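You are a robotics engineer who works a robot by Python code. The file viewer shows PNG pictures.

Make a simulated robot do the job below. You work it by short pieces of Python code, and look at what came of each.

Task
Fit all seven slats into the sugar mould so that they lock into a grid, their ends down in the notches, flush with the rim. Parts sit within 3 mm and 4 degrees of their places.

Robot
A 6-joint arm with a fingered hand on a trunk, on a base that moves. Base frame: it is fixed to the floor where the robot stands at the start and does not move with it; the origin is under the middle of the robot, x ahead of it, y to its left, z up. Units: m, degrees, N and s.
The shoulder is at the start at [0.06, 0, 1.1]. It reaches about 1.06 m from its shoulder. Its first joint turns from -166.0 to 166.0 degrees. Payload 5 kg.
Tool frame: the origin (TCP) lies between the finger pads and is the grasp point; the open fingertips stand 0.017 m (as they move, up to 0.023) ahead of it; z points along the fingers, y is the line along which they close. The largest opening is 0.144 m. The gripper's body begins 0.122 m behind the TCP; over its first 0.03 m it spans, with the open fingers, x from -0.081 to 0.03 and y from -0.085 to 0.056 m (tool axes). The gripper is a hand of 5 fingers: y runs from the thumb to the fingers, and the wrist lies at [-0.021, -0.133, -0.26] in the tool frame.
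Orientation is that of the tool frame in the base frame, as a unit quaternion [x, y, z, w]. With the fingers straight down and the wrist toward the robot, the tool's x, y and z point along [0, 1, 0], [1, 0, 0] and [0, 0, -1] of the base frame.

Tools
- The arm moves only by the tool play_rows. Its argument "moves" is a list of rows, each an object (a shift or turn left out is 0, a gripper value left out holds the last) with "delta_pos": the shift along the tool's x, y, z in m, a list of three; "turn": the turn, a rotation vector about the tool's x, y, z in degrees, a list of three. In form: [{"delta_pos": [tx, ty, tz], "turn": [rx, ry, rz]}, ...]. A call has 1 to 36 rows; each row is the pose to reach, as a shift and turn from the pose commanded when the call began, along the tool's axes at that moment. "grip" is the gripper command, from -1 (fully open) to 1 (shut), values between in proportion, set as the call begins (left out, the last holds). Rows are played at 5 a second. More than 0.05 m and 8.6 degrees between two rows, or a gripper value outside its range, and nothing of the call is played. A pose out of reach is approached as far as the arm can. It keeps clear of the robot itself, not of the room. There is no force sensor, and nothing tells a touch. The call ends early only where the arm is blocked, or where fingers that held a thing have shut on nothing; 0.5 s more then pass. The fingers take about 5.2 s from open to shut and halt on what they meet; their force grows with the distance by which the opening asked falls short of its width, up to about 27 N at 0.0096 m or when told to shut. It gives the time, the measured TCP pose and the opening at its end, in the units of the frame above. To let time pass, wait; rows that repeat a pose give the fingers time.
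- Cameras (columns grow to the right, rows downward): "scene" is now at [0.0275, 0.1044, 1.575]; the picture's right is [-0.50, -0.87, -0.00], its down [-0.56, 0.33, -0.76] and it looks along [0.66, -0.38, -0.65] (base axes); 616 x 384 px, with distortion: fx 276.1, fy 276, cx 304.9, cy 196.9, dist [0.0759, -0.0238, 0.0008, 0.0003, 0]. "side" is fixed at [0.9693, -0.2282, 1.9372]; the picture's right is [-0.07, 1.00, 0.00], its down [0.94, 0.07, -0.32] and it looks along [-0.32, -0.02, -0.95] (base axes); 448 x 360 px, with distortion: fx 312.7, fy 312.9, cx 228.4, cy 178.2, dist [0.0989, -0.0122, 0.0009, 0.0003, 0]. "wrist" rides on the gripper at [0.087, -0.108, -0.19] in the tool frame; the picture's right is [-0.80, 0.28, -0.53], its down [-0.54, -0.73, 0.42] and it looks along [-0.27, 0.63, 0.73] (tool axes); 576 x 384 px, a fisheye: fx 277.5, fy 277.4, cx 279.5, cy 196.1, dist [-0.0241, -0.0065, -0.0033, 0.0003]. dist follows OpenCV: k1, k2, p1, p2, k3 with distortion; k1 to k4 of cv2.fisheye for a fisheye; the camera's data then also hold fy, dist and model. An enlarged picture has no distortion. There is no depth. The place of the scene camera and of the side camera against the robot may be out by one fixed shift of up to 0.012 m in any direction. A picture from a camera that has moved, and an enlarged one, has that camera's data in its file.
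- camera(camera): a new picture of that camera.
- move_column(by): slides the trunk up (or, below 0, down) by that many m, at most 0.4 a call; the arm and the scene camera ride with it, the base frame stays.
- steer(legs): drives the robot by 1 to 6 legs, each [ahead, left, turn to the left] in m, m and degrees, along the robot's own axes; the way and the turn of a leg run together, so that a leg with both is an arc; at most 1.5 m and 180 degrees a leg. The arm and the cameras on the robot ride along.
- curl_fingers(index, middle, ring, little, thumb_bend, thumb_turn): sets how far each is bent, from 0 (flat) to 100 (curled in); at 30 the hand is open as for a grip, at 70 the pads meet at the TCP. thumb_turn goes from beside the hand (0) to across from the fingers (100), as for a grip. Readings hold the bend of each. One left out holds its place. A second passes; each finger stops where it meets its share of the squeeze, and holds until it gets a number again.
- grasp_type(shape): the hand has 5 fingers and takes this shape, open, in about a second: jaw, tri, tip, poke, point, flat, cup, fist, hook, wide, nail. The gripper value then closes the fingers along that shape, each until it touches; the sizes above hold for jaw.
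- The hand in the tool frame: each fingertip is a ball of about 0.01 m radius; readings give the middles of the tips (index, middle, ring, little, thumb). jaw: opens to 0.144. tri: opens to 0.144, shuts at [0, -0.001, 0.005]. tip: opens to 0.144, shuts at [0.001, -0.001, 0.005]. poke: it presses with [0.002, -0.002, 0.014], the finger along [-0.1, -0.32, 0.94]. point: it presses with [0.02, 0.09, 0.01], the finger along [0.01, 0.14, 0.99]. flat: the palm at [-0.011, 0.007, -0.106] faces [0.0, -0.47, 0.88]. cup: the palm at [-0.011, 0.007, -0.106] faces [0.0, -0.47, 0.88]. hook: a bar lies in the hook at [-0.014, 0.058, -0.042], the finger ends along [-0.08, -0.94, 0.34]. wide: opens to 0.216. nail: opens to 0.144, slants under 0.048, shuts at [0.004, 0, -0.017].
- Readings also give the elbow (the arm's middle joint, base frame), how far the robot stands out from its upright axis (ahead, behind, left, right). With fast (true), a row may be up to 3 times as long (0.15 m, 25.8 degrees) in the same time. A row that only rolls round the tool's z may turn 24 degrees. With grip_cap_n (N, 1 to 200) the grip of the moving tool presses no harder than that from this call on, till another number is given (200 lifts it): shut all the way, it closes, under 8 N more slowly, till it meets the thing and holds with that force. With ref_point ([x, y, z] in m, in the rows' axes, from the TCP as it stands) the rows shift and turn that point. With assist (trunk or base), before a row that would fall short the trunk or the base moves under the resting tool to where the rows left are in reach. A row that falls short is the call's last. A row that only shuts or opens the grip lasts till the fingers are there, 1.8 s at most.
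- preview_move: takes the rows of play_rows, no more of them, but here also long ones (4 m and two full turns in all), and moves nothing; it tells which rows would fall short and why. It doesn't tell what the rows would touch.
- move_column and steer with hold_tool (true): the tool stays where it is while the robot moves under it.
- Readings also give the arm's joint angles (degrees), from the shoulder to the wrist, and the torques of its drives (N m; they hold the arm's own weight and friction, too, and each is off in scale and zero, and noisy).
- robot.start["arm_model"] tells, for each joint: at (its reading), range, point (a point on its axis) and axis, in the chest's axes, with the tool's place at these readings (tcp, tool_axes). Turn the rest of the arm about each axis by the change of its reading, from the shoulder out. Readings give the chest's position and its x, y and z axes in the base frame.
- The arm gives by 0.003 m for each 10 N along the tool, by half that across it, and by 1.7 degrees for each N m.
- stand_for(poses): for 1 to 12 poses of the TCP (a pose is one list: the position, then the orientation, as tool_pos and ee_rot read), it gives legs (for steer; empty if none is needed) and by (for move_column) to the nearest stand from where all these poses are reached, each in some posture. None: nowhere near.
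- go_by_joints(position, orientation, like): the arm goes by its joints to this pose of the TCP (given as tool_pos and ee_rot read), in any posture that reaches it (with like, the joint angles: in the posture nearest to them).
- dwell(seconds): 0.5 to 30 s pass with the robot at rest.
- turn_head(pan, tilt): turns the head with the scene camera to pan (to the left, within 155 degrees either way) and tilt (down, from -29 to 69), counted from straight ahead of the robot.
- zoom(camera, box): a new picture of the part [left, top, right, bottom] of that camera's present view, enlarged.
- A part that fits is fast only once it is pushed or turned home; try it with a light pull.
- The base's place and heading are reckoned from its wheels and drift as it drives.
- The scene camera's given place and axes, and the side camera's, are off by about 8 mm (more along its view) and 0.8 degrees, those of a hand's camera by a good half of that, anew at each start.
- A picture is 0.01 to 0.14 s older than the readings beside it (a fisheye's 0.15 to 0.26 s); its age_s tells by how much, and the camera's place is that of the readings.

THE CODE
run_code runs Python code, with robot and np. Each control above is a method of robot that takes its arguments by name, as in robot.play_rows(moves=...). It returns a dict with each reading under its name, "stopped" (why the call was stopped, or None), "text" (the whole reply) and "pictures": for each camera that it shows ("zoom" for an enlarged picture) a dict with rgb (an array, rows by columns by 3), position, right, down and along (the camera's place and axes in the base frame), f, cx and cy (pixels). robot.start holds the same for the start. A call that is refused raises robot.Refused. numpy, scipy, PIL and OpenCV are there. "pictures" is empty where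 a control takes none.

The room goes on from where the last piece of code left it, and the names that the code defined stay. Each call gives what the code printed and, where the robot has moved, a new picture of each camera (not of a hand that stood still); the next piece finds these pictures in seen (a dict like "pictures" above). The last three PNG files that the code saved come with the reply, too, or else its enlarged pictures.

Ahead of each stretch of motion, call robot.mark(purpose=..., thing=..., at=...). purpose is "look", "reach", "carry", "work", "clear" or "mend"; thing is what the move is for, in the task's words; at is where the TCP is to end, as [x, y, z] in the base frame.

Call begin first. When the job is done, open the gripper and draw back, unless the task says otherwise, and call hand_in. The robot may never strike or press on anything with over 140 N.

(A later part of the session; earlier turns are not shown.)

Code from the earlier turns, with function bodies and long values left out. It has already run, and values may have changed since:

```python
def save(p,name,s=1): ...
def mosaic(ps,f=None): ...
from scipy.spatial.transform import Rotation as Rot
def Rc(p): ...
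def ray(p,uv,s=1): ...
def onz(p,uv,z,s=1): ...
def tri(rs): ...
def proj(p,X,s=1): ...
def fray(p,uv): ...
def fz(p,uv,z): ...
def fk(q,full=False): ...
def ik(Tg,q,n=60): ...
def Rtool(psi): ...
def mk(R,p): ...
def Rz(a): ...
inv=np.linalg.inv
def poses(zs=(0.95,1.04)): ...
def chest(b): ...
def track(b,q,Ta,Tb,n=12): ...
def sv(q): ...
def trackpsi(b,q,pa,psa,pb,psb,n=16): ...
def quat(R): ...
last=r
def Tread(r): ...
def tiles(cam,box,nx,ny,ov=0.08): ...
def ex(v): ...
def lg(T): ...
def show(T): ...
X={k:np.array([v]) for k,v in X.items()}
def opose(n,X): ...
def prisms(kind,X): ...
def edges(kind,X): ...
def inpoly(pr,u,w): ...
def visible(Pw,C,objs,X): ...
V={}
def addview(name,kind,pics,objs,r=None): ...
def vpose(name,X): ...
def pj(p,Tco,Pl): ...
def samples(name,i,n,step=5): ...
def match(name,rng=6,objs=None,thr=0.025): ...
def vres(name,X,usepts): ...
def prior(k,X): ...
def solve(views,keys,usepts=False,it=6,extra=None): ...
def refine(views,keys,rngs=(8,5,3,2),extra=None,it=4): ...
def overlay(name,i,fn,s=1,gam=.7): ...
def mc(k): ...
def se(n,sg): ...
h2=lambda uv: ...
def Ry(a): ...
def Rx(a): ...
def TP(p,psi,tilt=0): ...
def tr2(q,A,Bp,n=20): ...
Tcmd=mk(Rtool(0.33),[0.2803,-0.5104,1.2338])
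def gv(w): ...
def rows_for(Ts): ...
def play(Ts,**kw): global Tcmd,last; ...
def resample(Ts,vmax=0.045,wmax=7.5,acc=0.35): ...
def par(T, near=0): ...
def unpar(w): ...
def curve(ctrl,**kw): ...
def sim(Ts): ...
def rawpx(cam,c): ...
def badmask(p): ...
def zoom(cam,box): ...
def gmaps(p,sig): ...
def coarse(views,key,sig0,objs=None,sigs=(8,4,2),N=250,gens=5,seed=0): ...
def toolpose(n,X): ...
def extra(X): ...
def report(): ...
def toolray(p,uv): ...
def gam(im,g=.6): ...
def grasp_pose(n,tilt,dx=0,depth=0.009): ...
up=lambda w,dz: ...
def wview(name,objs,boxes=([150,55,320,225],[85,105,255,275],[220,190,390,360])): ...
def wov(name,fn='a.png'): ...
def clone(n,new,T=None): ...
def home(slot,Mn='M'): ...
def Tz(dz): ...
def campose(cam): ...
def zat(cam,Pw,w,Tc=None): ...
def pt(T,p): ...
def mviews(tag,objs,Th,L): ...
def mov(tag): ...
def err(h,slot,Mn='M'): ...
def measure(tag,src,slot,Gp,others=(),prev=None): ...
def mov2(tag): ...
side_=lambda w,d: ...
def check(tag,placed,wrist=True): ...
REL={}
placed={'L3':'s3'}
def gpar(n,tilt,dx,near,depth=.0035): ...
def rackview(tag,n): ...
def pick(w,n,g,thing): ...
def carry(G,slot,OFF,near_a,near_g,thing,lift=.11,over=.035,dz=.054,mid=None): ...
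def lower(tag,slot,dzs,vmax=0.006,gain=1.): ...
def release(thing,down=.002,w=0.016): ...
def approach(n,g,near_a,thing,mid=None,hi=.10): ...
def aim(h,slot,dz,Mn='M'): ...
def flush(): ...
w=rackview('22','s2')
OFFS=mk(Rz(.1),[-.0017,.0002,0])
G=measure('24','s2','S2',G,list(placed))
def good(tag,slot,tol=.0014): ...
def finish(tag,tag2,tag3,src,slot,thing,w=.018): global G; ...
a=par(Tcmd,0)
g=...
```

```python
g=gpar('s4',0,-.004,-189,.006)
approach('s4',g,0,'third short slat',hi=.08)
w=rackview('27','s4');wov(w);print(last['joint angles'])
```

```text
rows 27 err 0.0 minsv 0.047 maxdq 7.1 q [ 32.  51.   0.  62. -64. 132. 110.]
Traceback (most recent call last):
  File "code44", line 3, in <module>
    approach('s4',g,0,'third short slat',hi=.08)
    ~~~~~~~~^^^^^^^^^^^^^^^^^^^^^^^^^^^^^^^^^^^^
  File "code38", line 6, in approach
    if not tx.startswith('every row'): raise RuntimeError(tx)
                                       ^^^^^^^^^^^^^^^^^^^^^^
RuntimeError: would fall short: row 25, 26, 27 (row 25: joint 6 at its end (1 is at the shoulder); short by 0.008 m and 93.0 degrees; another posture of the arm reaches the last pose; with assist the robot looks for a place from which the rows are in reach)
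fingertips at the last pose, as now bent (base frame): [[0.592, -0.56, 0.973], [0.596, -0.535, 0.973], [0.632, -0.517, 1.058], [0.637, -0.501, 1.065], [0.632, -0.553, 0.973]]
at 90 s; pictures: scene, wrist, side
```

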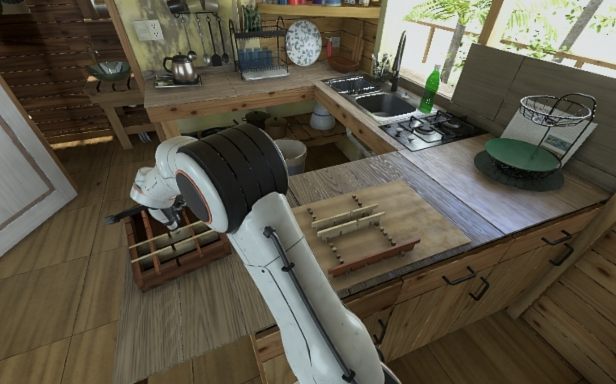

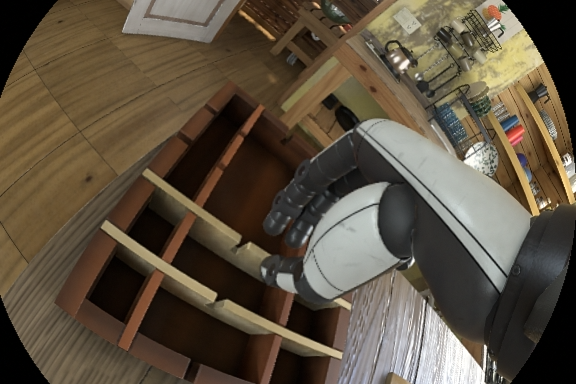

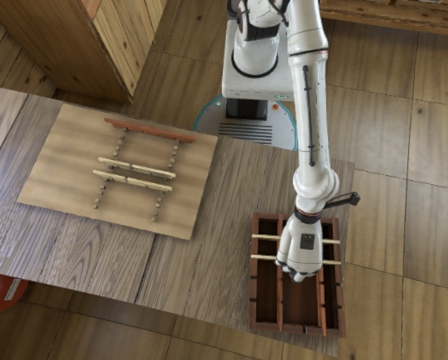

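```python
def rows_for(Ts):
    Ti=inv(Tcmd);out=[];pv=np.zeros(3)
    for T in Ts:
        D=Ti@T;v=Rot.from_matrix(D[:3,:3]).as_rotvec(degrees=True);n=np.linalg.norm(v)
        if n>90 and v@pv<0: v=v/n*(n-360)
        pv=v;out.append(dict(delta_pos=[float(x) for x in D[:3,3]],turn=[float(x) for x in v]))
    return out
a=par(Tcmd,0);Ts=curve([a,up(a,.05),up(g,.08),up(g,.034)],vmax=0.04,wmax=8,acc=0.3)
print(np.array([r_['turn'] for r_ in rows_for(Ts)])[-6:])
print(robot.preview_move(moves=rows_for(Ts))['text'])
```

```text
[[  6.7208  -9.502  162.128 ]
 [  6.7741 -10.3035 170.0643]
 [  6.7998 -11.1693 177.9964]
 [  6.8001 -11.9235 184.4174]
 [  6.7909 -12.4209 188.426 ]
 [  6.7883 -12.5174 189.1838]]
every row is in reach
fingertips at the last pose, as now bent (base frame): [[0.592, -0.56, 0.973], [0.596, -0.535, 0.973], [0.632, -0.517, 1.058], [0.637, -0.501, 1.065], [0.632, -0.553, 0.973]]
at 90 s; pictures: scene, wrist, side
```

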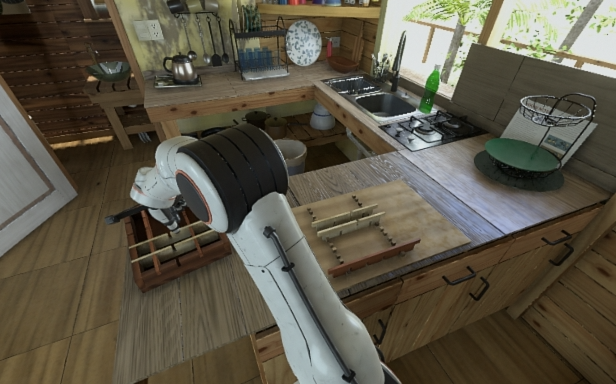

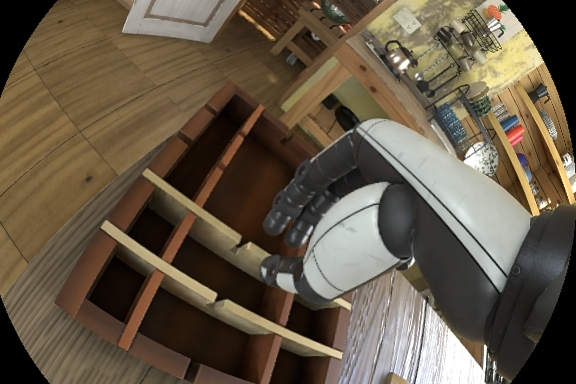

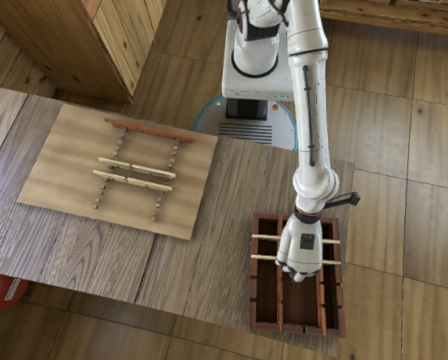

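```python
approach('s4',g,0,'third short slat',hi=.08)
w=rackview('27','s4');wov(w);print(last['joint angles'])
```

```text
rows 27 err 0.0 minsv 0.047 maxdq 7.1 q [ 32.  51.   0.  62. -64. 132. 110.]
t 96.2 pos [0.612, -0.5485, 0.9759] read-cmd mm [ 0.7  0.9 -2. ] rot [-0.11 -0.08  0.09] w 0.0171 chest z 1.1604
fit 0.106 1360 slat in tool p(mm) [ 2.2 -0.5 26.7] rpy [-176.75   -0.09   -0.09] 
tool-cmd p(mm) [ 1.8 -0.4  1.3] rpy [0.25 0.09 0.09]
[32.2, 50.5, 0.0, 62.7, -63.1, 131.5, 110.4]
at 96 s; pictures: scene, wrist, side, a.png
```

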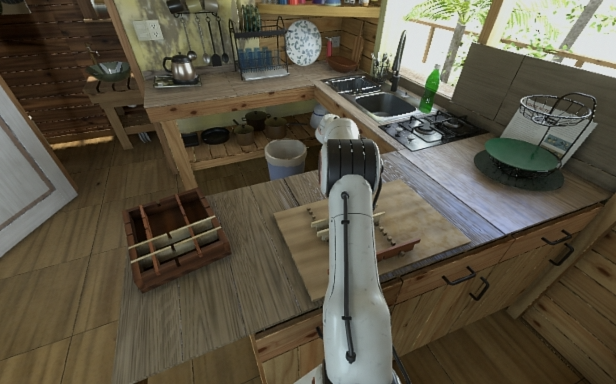

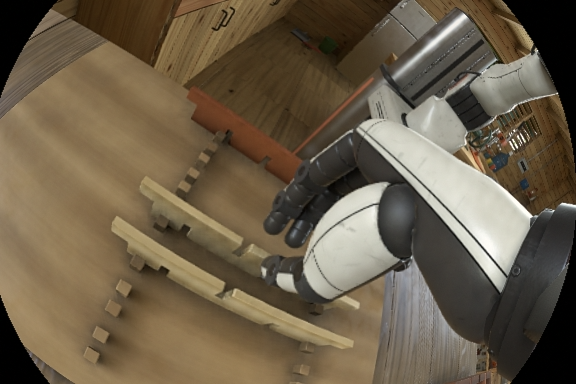

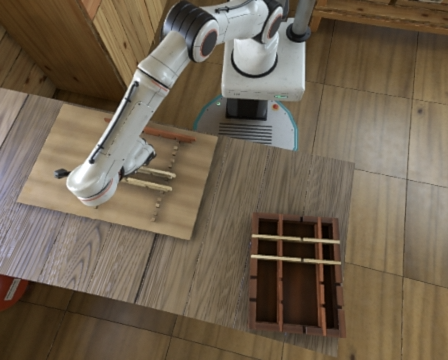

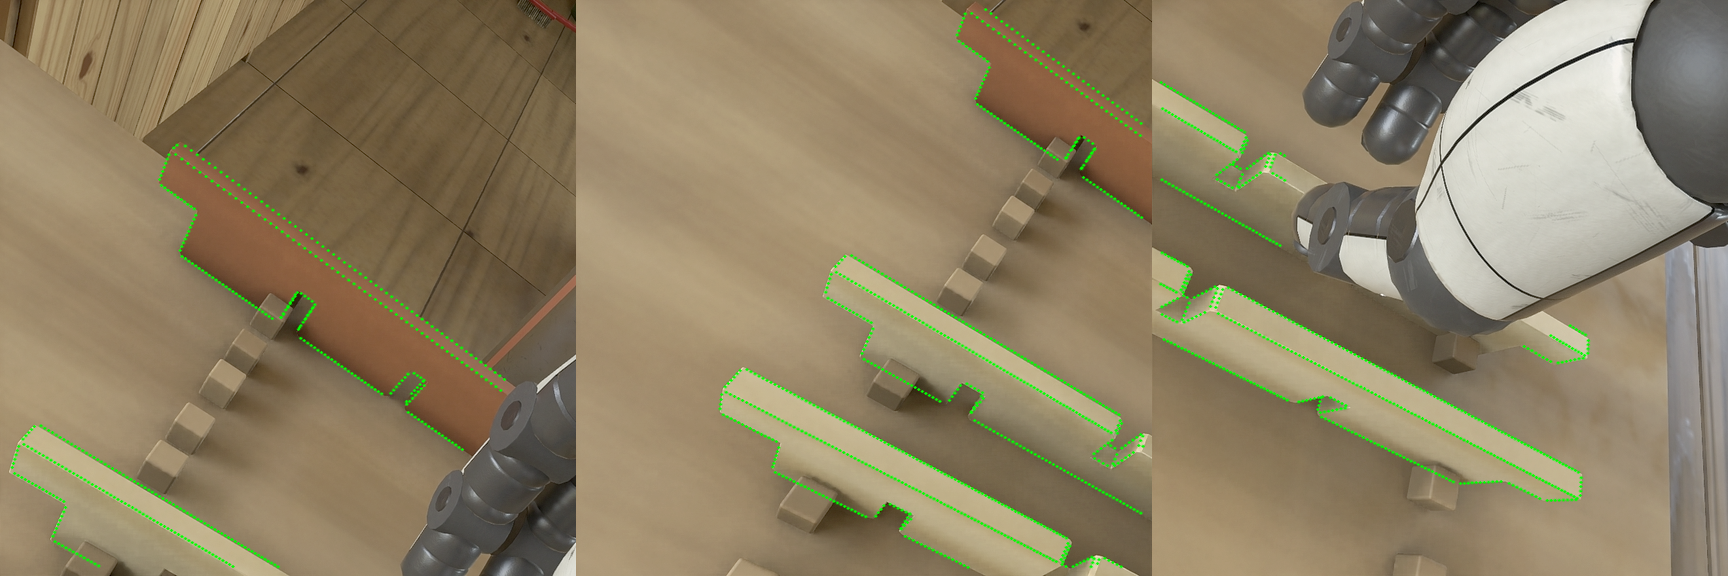

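```python
def Gfree(G):
    e=Rot.from_matrix(G[:3,:3]).as_euler('xyz',degrees=True)
    return mk(Rot.from_euler('xyz',[-176.3,e[1]-.1,0.15],degrees=True).as_matrix(),[G[0,3],.001,G[2,3]-.0007])
G=pick('w27','s4',g,'third short slat')
assert -0.011<G[2,3]<-0.003 and last['grip_width']>0.002
OFFS=mk(Rz(.05),[-.0032,.0,.0005])
carry(Gfree(G),'S3',OFFS,-189,0,'third short slat',lift=.10)
G=measure('28','s4','S3',Gfree(G),list(placed));mov2('28')
```

```text
t 97.6 pos [0.6126, -0.5469, 0.946] read-cmd mm [ 1.4  0.6 -1.2] rot [ 0.02  0.08 -0.16] w 0.0171 chest z 1.1604
t 98.7 pos [0.6123, -0.5478, 0.9454] read-cmd mm [ 1.1 -0.3  0.2] rot [ 0.02  0.08 -0.16] w 0.0039 chest z 1.1604
[[0.013, 0.0099, 0.0063], [-0.0121, 0.0112, 0.0052], [-0.0355, -0.0098, -0.0816], [-0.0512, -0.0105, -0.091], [0.0004, -0.0144, 0.0042]]
fit 0.039 1560 in hand p(mm) [ 5.3 -0.9 -4.3] rpy [179.59   0.14  -0.03] moved p(mm) [0.2 3.2 0.1] rpy [-4.26  0.04  0.01]
rows 31 err 0.0 minsv 0.055 maxdq 10.3 q [-12.  37.   0.  82. -27.  26.  21.]
t 106.0 pos [0.933, -0.0322, 1.0069] read-cmd mm [ 2.1 -1.4  0.4] rot [-0.13 -0.02  0.2 ] w 0.0027 chest z 1.1592
fit 0.044 6652 | mould moved p(mm) [-0.1 -0.   0. ] rpy [-0.    0.    0.02]
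in hand p(mm) [ 5.   0.9 -4.8] rpy [-177.     -0.02    0.21]
tool-cmd p(mm) [-2.4  0.2  0.8] rpy [ 0.09 -0.12 -0.14]
err p(mm) [ 0.5 -0.  53.5] rpy [-0.6   0.19  0.12]  ears [ 0.4  0.1 53.1] [ 0.4 -0.5 54. ]
at 106 s; pictures: scene, wrist, side, a.png
```

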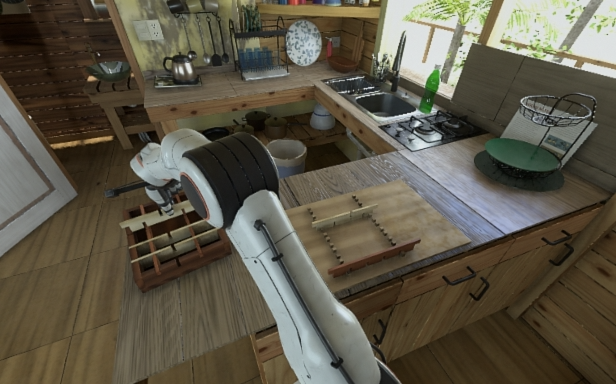

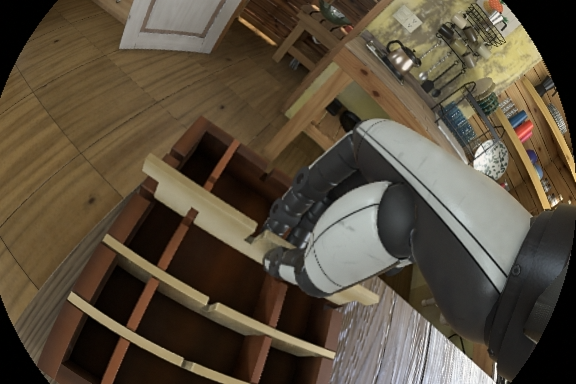

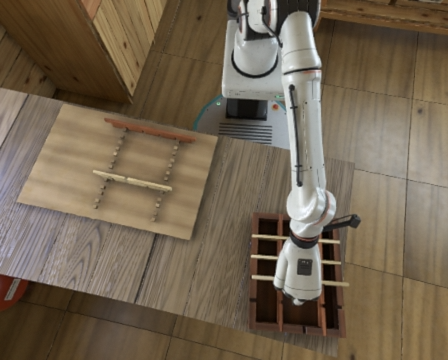

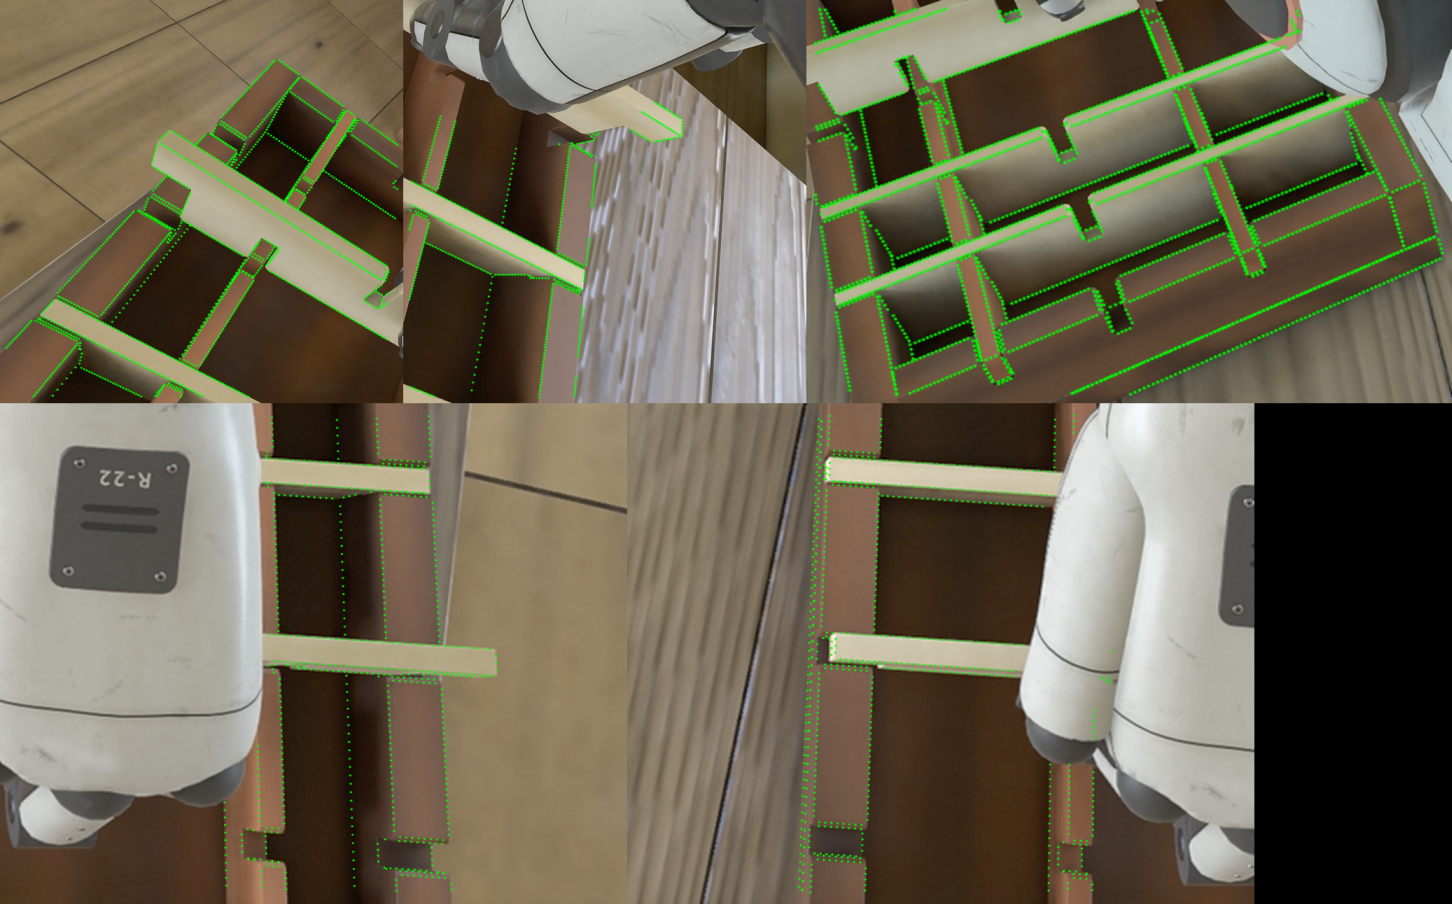

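```python
lower('28','S3',[.051,.046,.029])
G=measure('29','s4','S3',G,list(placed));save(V['sc29']['pics'][1],'a.png')
if good('29','S3'):
    finish('29','30','31','s4','S3','third short slat');save(V['sc31']['pics'][1],'a.png')
```

```text
rows 7 err 0.0 minsv 0.052 maxdq 0.7 q [-12.  39.   0.  82. -27.  24.  23.]
t 107.7 pos [0.9338, -0.0322, 0.9829] read-cmd mm [ 3.  -1.2  0.9] rot [0.01 0.02 0.17] w 0.0023 chest z 1.1592
[-1.28, -51.13, 0.42, -19.23, -0.62, -1.7, 0.18] [[0.013, 0.0099, 0.0063], [-0.013, 0.0112, 0.0056]] [0.0005, -0.0139, 0.0039]
fit 0.041 6914 | mould moved p(mm) [-0.1  0.1 -0. ] rpy [-0.    0.    0.01]
in hand p(mm) [ 5.1  0.7 -4.5] rpy [-177.3     0.67   -1.01]
tool-cmd p(mm) [-3.2  0.7 -0.3] rpy [ 0.03 -0.11 -0.2 ]
err p(mm) [-0.6 -0.3 29.9] rpy [-0.36 -0.63  1.33]  ears [-0.4  2.7 31.3] [-0.3 -3.4 28.4]
at 108 s; pictures: scene, wrist, side, a.png
```

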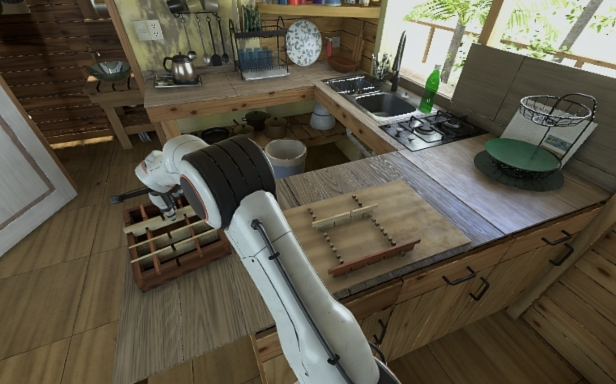

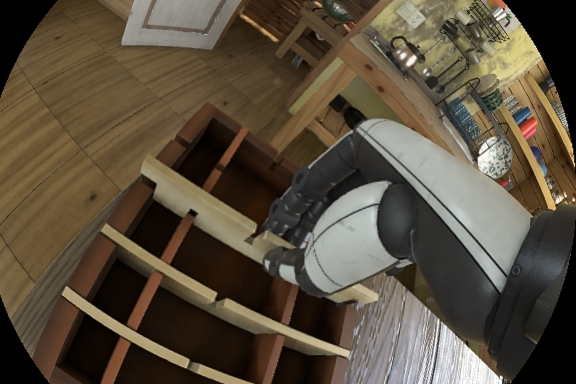

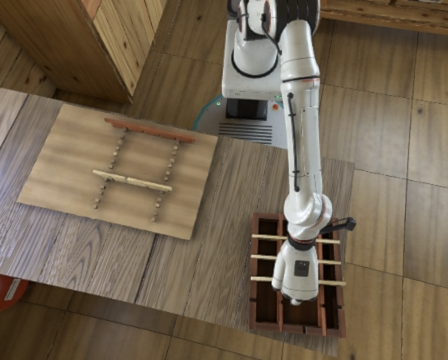

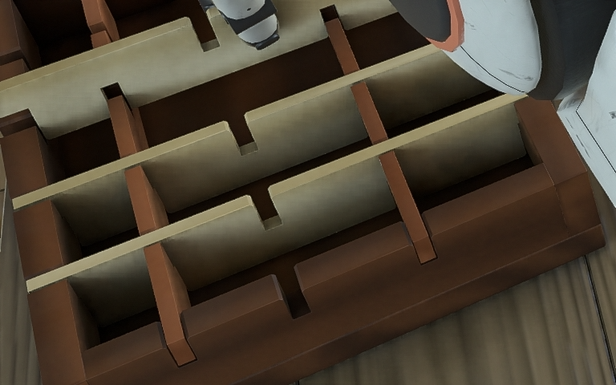

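```python
for i in range(2):
    last=robot.dwell(seconds=0.5);print(last['time_s'],last['grip_width'],last['fingertips'][:2],last['fingertips'][4])
    G=measure(f'29{"ab"[i]}','s4','S3',G,list(placed))
save(V['sc29b']['pics'][1],'a.png')
```

```text
108.2 0.0023 [[0.013, 0.0099, 0.0063], [-0.013, 0.0112, 0.0056]] [0.0005, -0.0139, 0.0039]
fit 0.039 6930 | mould moved p(mm) [-0.1  0.1 -0. ] rpy [-0.    0.    0.01]
in hand p(mm) [ 5.   0.5 -4.8] rpy [-177.4     0.69   -1.04]
tool-cmd p(mm) [-3.1  0.9  0.1] rpy [-0.01 -0.1  -0.22]
err p(mm) [-0.5 -0.3 29.7] rpy [-0.51 -0.66  1.38]  ears [-0.3  2.7 31.2] [-0.2 -3.6 28.2]
108.7 0.0023 [[0.013, 0.0099, 0.0063], [-0.013, 0.0112, 0.0056]] [0.0005, -0.0139, 0.0039]
fit 0.039 6920 | mould moved p(mm) [-0.1  0.  -0. ] rpy [-0.    0.    0.01]
in hand p(mm) [ 5.   0.5 -4.8] rpy [-177.4     0.67   -1.04]
tool-cmd p(mm) [-3.1  0.9  0.1] rpy [-0.02 -0.09 -0.22]
err p(mm) [-0.4 -0.3 29.7] rpy [-0.51 -0.65  1.37]  ears [-0.3  2.7 31.2] [-0.2 -3.6 28.3]
at 109 s; pictures: scene, wrist, side, a.png
```

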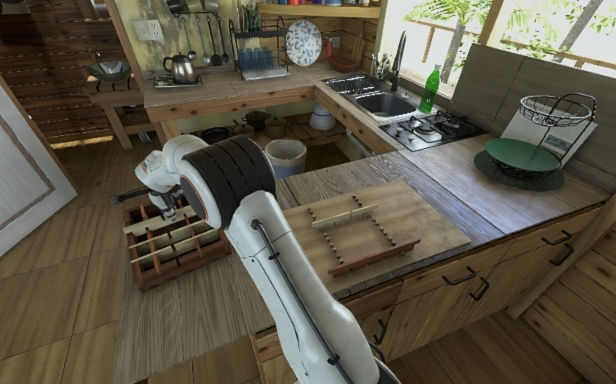

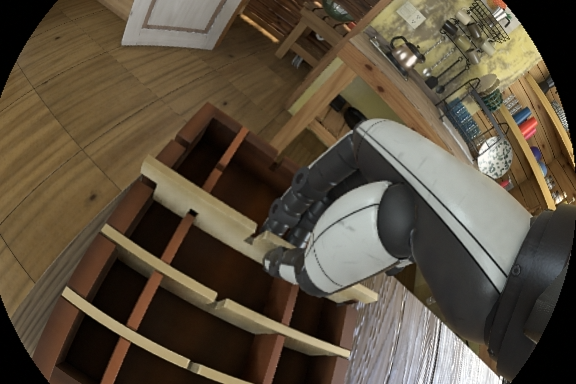

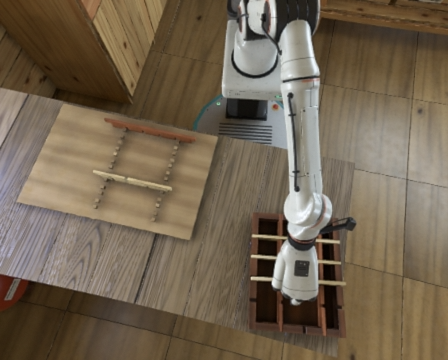

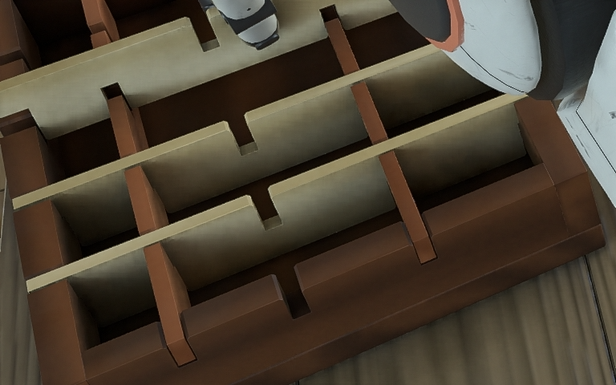

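```python
def nudge(tag,slot,dz,gr=.5,gp=1.):
    a=par(Tcmd);w=aim('h'+tag,slot,dz,'M'+tag);w2=a+(w-a)*np.array([gp,gp,1,gr,gr,gr]);r=play(curve([a,w2],vmax=.005,wmax=1.5));print(r['joint torques'])
nudge('29b','S3',.0265)
G=measure('29c','s4','S3',G,list(placed));save(V['sc29c']['pics'][1],'a.png');print(good('29c','S3'))
```

```text
t 109.6 pos [0.9317, -0.0315, 0.9788] read-cmd mm [ 1.2 -1.3 -0. ] rot [ 0.2  -0.07 -0.04] w 0.0023 chest z 1.1592
[-1.57, -52.08, 0.27, -19.18, -0.7, -1.7, 0.21]
fit 0.041 6854 | mould moved p(mm) [-0.1 -0.  -0. ] rpy [-0.    0.    0.01]
in hand p(mm) [ 5.1  0.4 -4.7] rpy [-177.42    0.57   -0.92]
tool-cmd p(mm) [-3.   0.7 -0. ] rpy [-0.12  0.17  0.11]
err p(mm) [ 0.4  0.3 26.5] rpy [-0.39 -0.51  0.25]  ears [ 0.6  0.8 27.7] [ 0.6 -0.3 25.4]
True
at 110 s; pictures: scene, wrist, side, a.png
```

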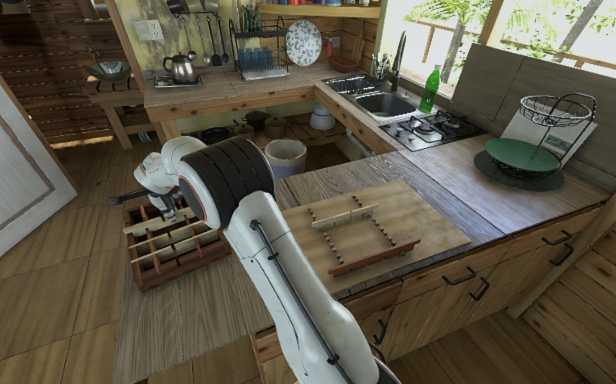

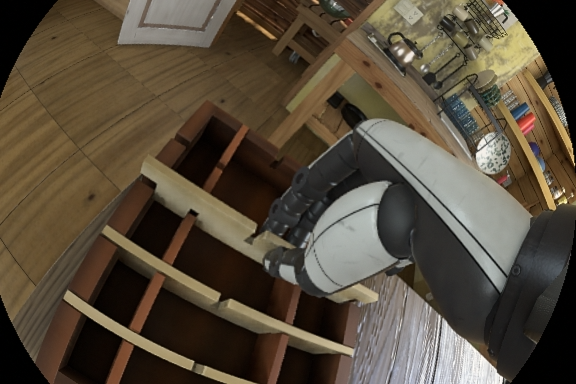

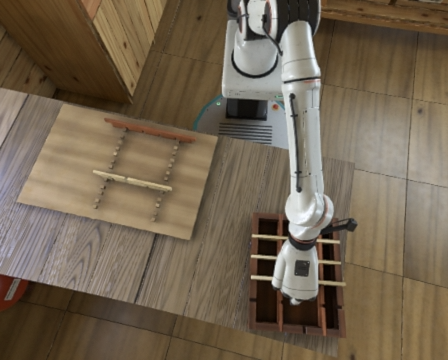

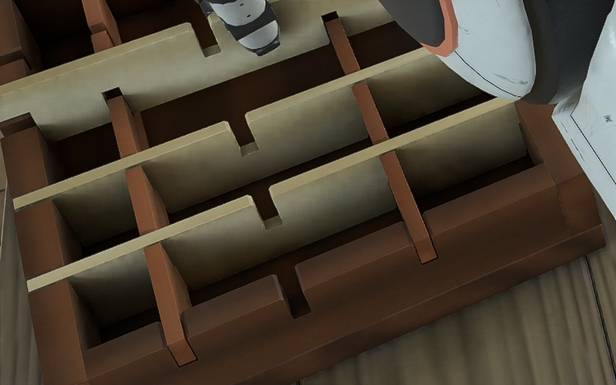

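```python
finish('29c','30','31','s4','S3','third short slat')
g=gpar('s5',-2,-.004,-189,.007)
approach('s5',g,0,'fourth short slat',hi=.08)
w=rackview('32','s5');wov(w);print(last['joint angles'])
```

```text
rows 8 err 0.0 minsv 0.048 maxdq 0.8 q [-12.  41.   0.  82. -32.  23.  29.]
t 111.7 pos [0.9314, -0.0322, 0.9529] read-cmd mm [ 0.7 -1.8 -0.4] rot [-0.   -0.09  0.03] w 0.0026 chest z 1.1592
[-1.17, -50.58, 0.47, -18.66, -0.57, -1.47, 0.1] [[0.013, 0.0099, 0.0063], [-0.0119, 0.0112, 0.0063]] [0.0005, -0.0139, 0.0039]
fit 0.043 6991 | mould moved p(mm) [ 0. -0. -0.] rpy [-0.    0.    0.01]
in hand p(mm) [ 5.2  0.9 -4.7] rpy [-177.02    0.58   -0.71]
tool-cmd p(mm) [-3.3  0.   0.7] rpy [-0.04  0.11  0.01]
err p(mm) [0.1 0.3 0.3] rpy [ 0.37 -0.11 -0.05]  ears [0.1 0.3 0.5] [0.1 0.5 0. ]
t 114.1 pos [0.9318, -0.031, 0.9865] read-cmd mm [ 1.1 -0.6  1.2] rot [-0.   -0.09  0.03] w 0.0165 chest z 1.1592
fit 0.045 8538 | mould moved p(mm) [-0.1 -0.  -0. ] rpy [-0.    0.    0.02]
L3 err p(mm) [ 0.1 -0.4  0. ] rpy [-0.04 -0.04  0.03]  ears [ 0.1 -0.3  0.1] [ 0.1 -0.5 -0.1]
L1 err p(mm) [-0.1 -0.2 -0. ] rpy [ 0.03 -0.04  0.07]  ears [-0.1 -0.   0.1] [-0.1 -0.4 -0.1]
S1 err p(mm) [0.1 0.4 0.2] rpy [-0.09 -0.01  0.02]  ears [0.1 0.4 0.2] [0.1 0.3 0.2]
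S2 err p(mm) [-0.1 -0.4  0.2] rpy [-0.15 -0.04  0.02]  ears [-0.1 -0.4  0.3] [-0.1 -0.5  0.1]
S3 err p(mm) [ 0.1  0.3 -0. ] rpy [ 0.05 -0.06 -0.01]  ears [0.1 0.3 0.1] [ 0.1  0.4 -0.1]
rows 27 err 0.0 minsv 0.033 maxdq 10.0 q [ 30.  61.   0.  44. -75. 147. 100.]
t 120.6 pos [0.6588, -0.5564, 0.9775] read-cmd mm [0.2 0.3 0.7] rot [ 0.11  0.08 -0.02] w 0.0165 chest z 1.1606
fit 0.035 841 slat in tool p(mm) [ 1.9  0.6 27.2] rpy [-176.35   -1.78   -0.09] 
tool-cmd p(mm) [ 1.3 -1.6 -0.1] rpy [-0.14 -0.22  0.08]
[30.1, 60.6, 0.0, 44.9, -75.0, 146.5, 99.8]
at 121 s; pictures: scene, wrist, side, a.png
```

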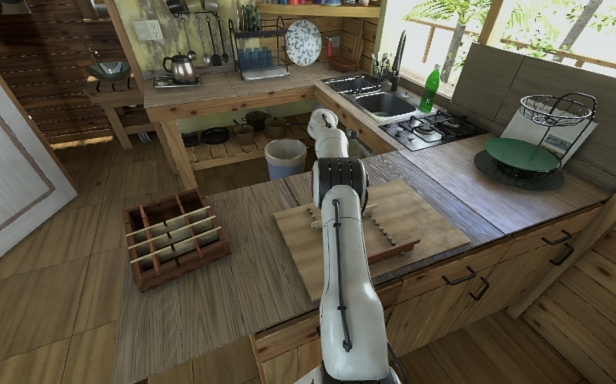

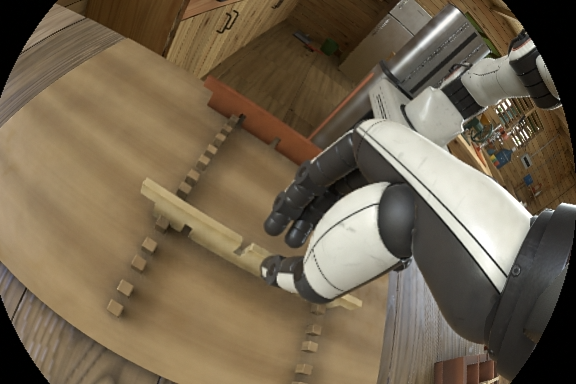

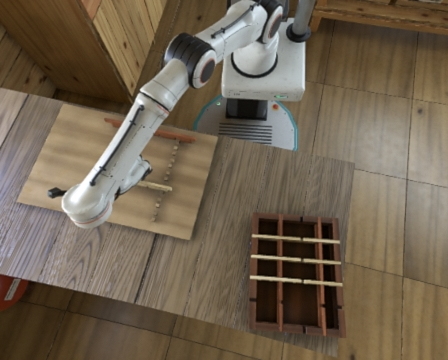

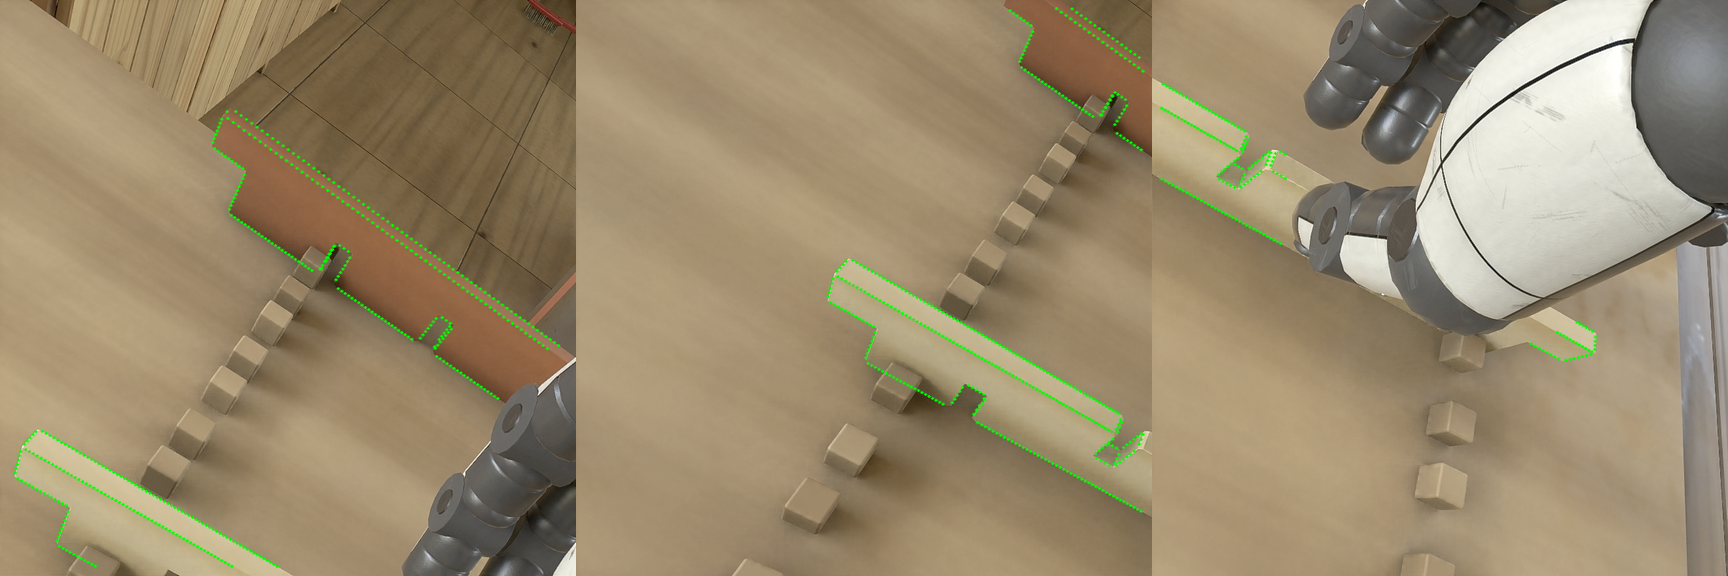

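```python
G=pick('w32','s5',side_(g,.001),'fourth short slat')
assert -0.011<G[2,3]<-0.003 and last['grip_width']>0.002
OFFS=mk(Rz(-.05),[-.0032,.0003,.0005])
carry(Gfree(G),'S4',OFFS,-189,0,'fourth short slat',lift=.095)
G=measure('33','s5','S4',Gfree(G),list(placed));mov2('33')
```

```text
t 121.8 pos [0.6579, -0.5552, 0.9455] read-cmd mm [ 1.7 -0.   0.8] rot [0.26 0.11 0.05] w 0.0165 chest z 1.1606
t 122.9 pos [0.658, -0.5535, 0.9429] read-cmd mm [1.8 1.7 0.2] rot [ 0.24 -0.05 -0.11] w 0.0028 chest z 1.1606
[[0.0117, 0.0109, 0.0062], [-0.0136, 0.011, 0.0053], [-0.035, -0.0098, -0.0812], [-0.052, -0.0113, -0.0901], [0.0001, -0.0147, 0.0043]]
fit 0.054 899 in hand p(mm) [ 4.4 -0.8 -6.4] rpy [-176.64   -2.08   -0.05] moved p(mm) [-0.3  2.7  0.3] rpy [-0.09  0.04 -0.12]
rows 31 err 0.0 minsv 0.034 maxdq 11.6 q [-10.  47.   0.  65. -19.  32.  10.]
t 129.7 pos [0.9917, -0.0272, 1.0042] read-cmd mm [ 1.1  1.9 -0.2] rot [ 0.   -0.11  0.07] w 0.0031 chest z 1.1603
fit 0.047 7461 | mould moved p(mm) [-0.1 -0.1 -0. ] rpy [-0.    0.    0.02]
in hand p(mm) [ 4.4  0.3 -7.8] rpy [-176.26   -3.29   -0.53]
tool-cmd p(mm) [-0.8  0.5  1.6] rpy [ 0.11 -0.22  0.12]
err p(mm) [ 2.5  0.5 53.7] rpy [0.13 1.36 0.42]  ears [ 2.1  1.5 50.6] [ 2.1 -0.4 56.8]
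at 130 s; pictures: scene, wrist, side, a.png
```

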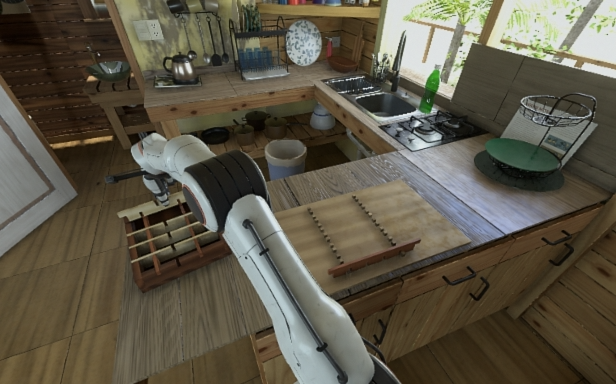

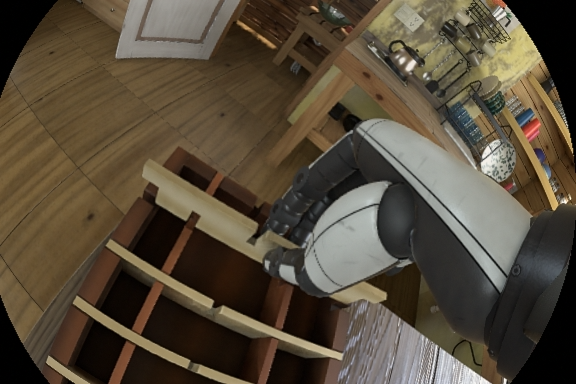

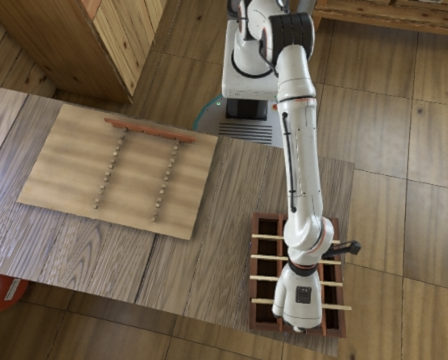

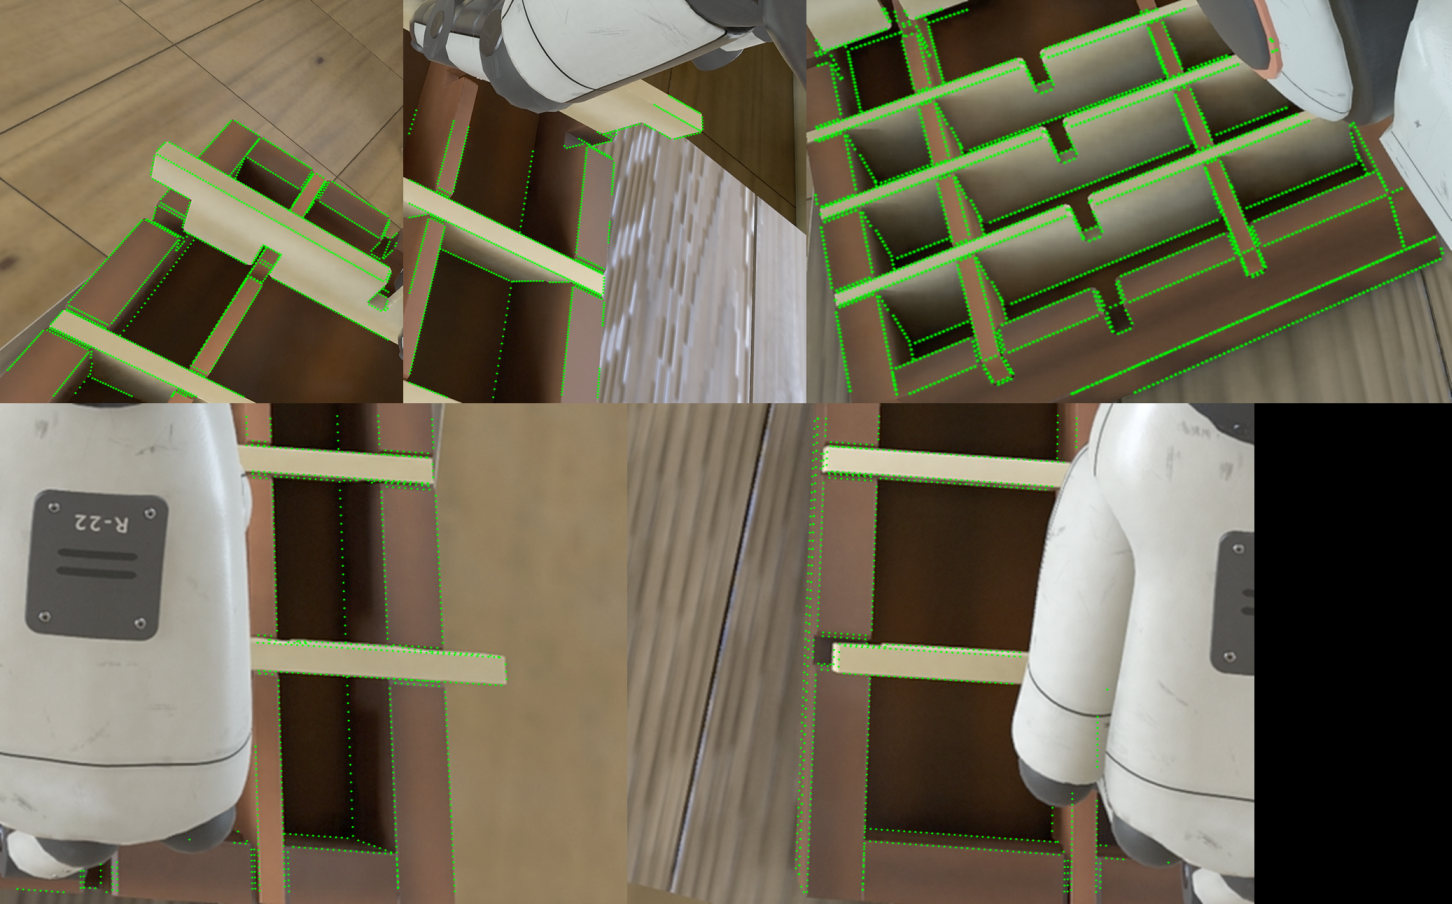

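```python
lower('33','S4',[.051,.046,.029],gain=.85)
G=measure('34','s5','S4',G,list(placed));save(V['sc34']['pics'][0],'a.png')
if good('34','S4'):
    finish('34','35','36','s5','S4','fourth short slat',w=.016);save(V['sc36']['pics'][0],'a.png')
```

```text
rows 7 err 0.0 minsv 0.063 maxdq 1.3 q [-10.  48.   0.  67. -17.  28.  11.]
t 131.9 pos [0.9937, -0.0309, 0.9795] read-cmd mm [ 2.7 -0.  -0.1] rot [ 0.08  0.08 -0.1 ] w 0.0031 chest z 1.1603
[0.56, -56.13, 0.7, -19.81, -0.54, -1.83, 0.02] [[0.012, 0.0098, 0.0064], [-0.0136, 0.011, 0.0053]] [0.0002, -0.0123, 0.0029]
fit 0.054 7347 | mould moved p(mm) [-0.3  0.3 -0. ] rpy [-0.    0.   -0.01]
in hand p(mm) [ 4.1  0.6 -7.6] rpy [-176.44   -2.78   -0.74]
tool-cmd p(mm) [-1.6  0.5  0.4] rpy [ 0.03 -0.17  0.21]
err p(mm) [-0.9 -0.3 29.9] rpy [-0.24 -0.34  0.24]  ears [-0.8  0.2 30.7] [-0.8 -0.9 29.1]
rows 9 err 0.0 minsv 0.057 maxdq 0.6 q [-10.  50.   0.  67. -18.  26.  14.]
t 133.9 pos [0.9914, -0.0304, 0.9528] read-cmd mm [ 0.6 -0.3  2.1] rot [-0.01 -0.08  0.06] w 0.0024 chest z 1.1603
[2.36, -54.61, 0.4, -17.66, -1.09, -1.33, -0.24] [[0.012, 0.0098, 0.0064], [-0.0136, 0.011, 0.0053]] [0.0002, -0.0123, 0.0029]
fit 0.056 7418 | mould moved p(mm) [-0.2  0.6 -0. ] rpy [-0.    0.   -0.01]
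in hand p(mm) [ 4.8  0.9 -6.8] rpy [-176.46   -4.36   -0.53]
tool-cmd p(mm) [-1.7 -0.1 -1.6] rpy [ 0.18  0.03 -0.  ]
err p(mm) [0.2 0.3 2.3] rpy [0.05 1.26 0.  ]  ears [-0.2  0.4 -0.6] [-0.2  0.3  5.2]
Traceback (most recent call last):
  File "code53", line 5, in <module>
    finish('34','35','36','s5','S4','fourth short slat',w=.016);save(V['sc36']['pics'][0],'a.png')
    ~~~~~~^^^^^^^^^^^^^^^^^^^^^^^^^^^^^^^^^^^^^^^^^^^^^^^^^^^^^
  File "code43", line 6, in finish
    assert E[2,3]<.006 and abs(E[2,0])<.02,'not in'
           ^^^^^^^^^^^^^^^^^^^^^^^^^^^^^^^
AssertionError: not in
at 134 s; pictures: scene, wrist, side, a.png
```

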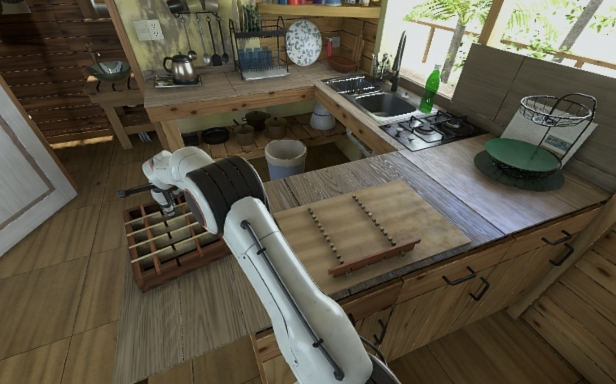

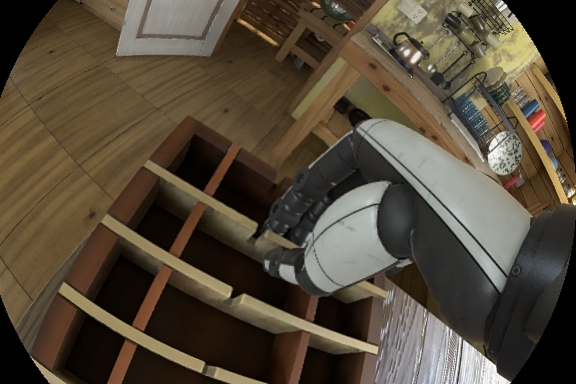

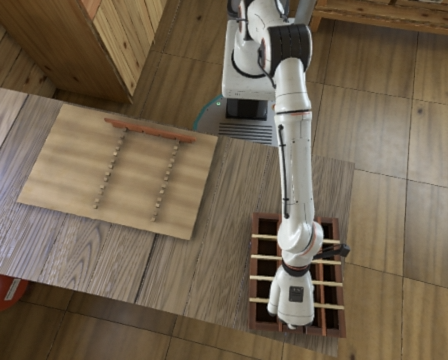

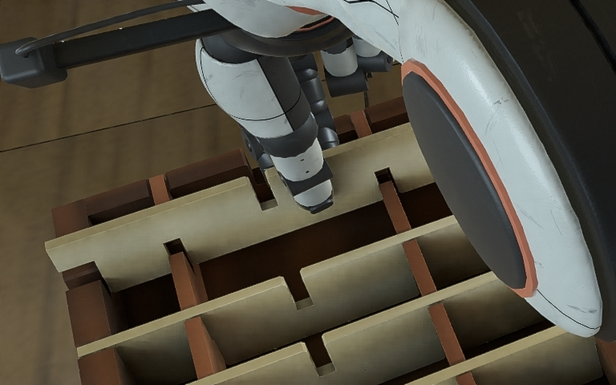

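```python
release('fourth short slat',.0005,.016);placed['S4']='s5';check('36',placed);wov('w36')
```

```text
t 136.4 pos [0.9921, -0.0294, 0.9835] read-cmd mm [1.3 0.7 0.8] rot [-0.   -0.08 -0.1 ] w 0.0159 chest z 1.1603
fit 0.046 8677 | mould moved p(mm) [-0.1 -0.1 -0. ] rpy [-0.    0.    0.01]
L3 err p(mm) [ 0.2  0.4 -0.3] rpy [ 0.06 -0.12 -0.  ]  ears [0.2 0.4 0.1] [ 0.2  0.4 -0.6]
L1 err p(mm) [-0.   0.6  0. ] rpy [-0.16 -0.1   0.01]  ears [0.  0.5 0.3] [ 0.   0.5 -0.3]
S1 err p(mm) [0.1 0.4 0.3] rpy [-0.02  0.04  0.01]  ears [0.1 0.4 0.2] [0.1 0.4 0.4]
S2 err p(mm) [-0.  -0.5  0.2] rpy [-0.11  0.06  0.03]  ears [-0.  -0.4  0.1] [-0.  -0.6  0.4]
S3 err p(mm) [0.  0.4 0.1] rpy [ 0.05 -0.03 -0.02]  ears [0.  0.3 0.2] [0.  0.4 0. ]
S4 err p(mm) [-0.7  0.5  0. ] rpy [ 0.04 -0.03  0.01]  ears [-0.7  0.5  0.1] [-0.7  0.5 -0.1]
at 136 s; pictures: scene, wrist, side, a.png
```

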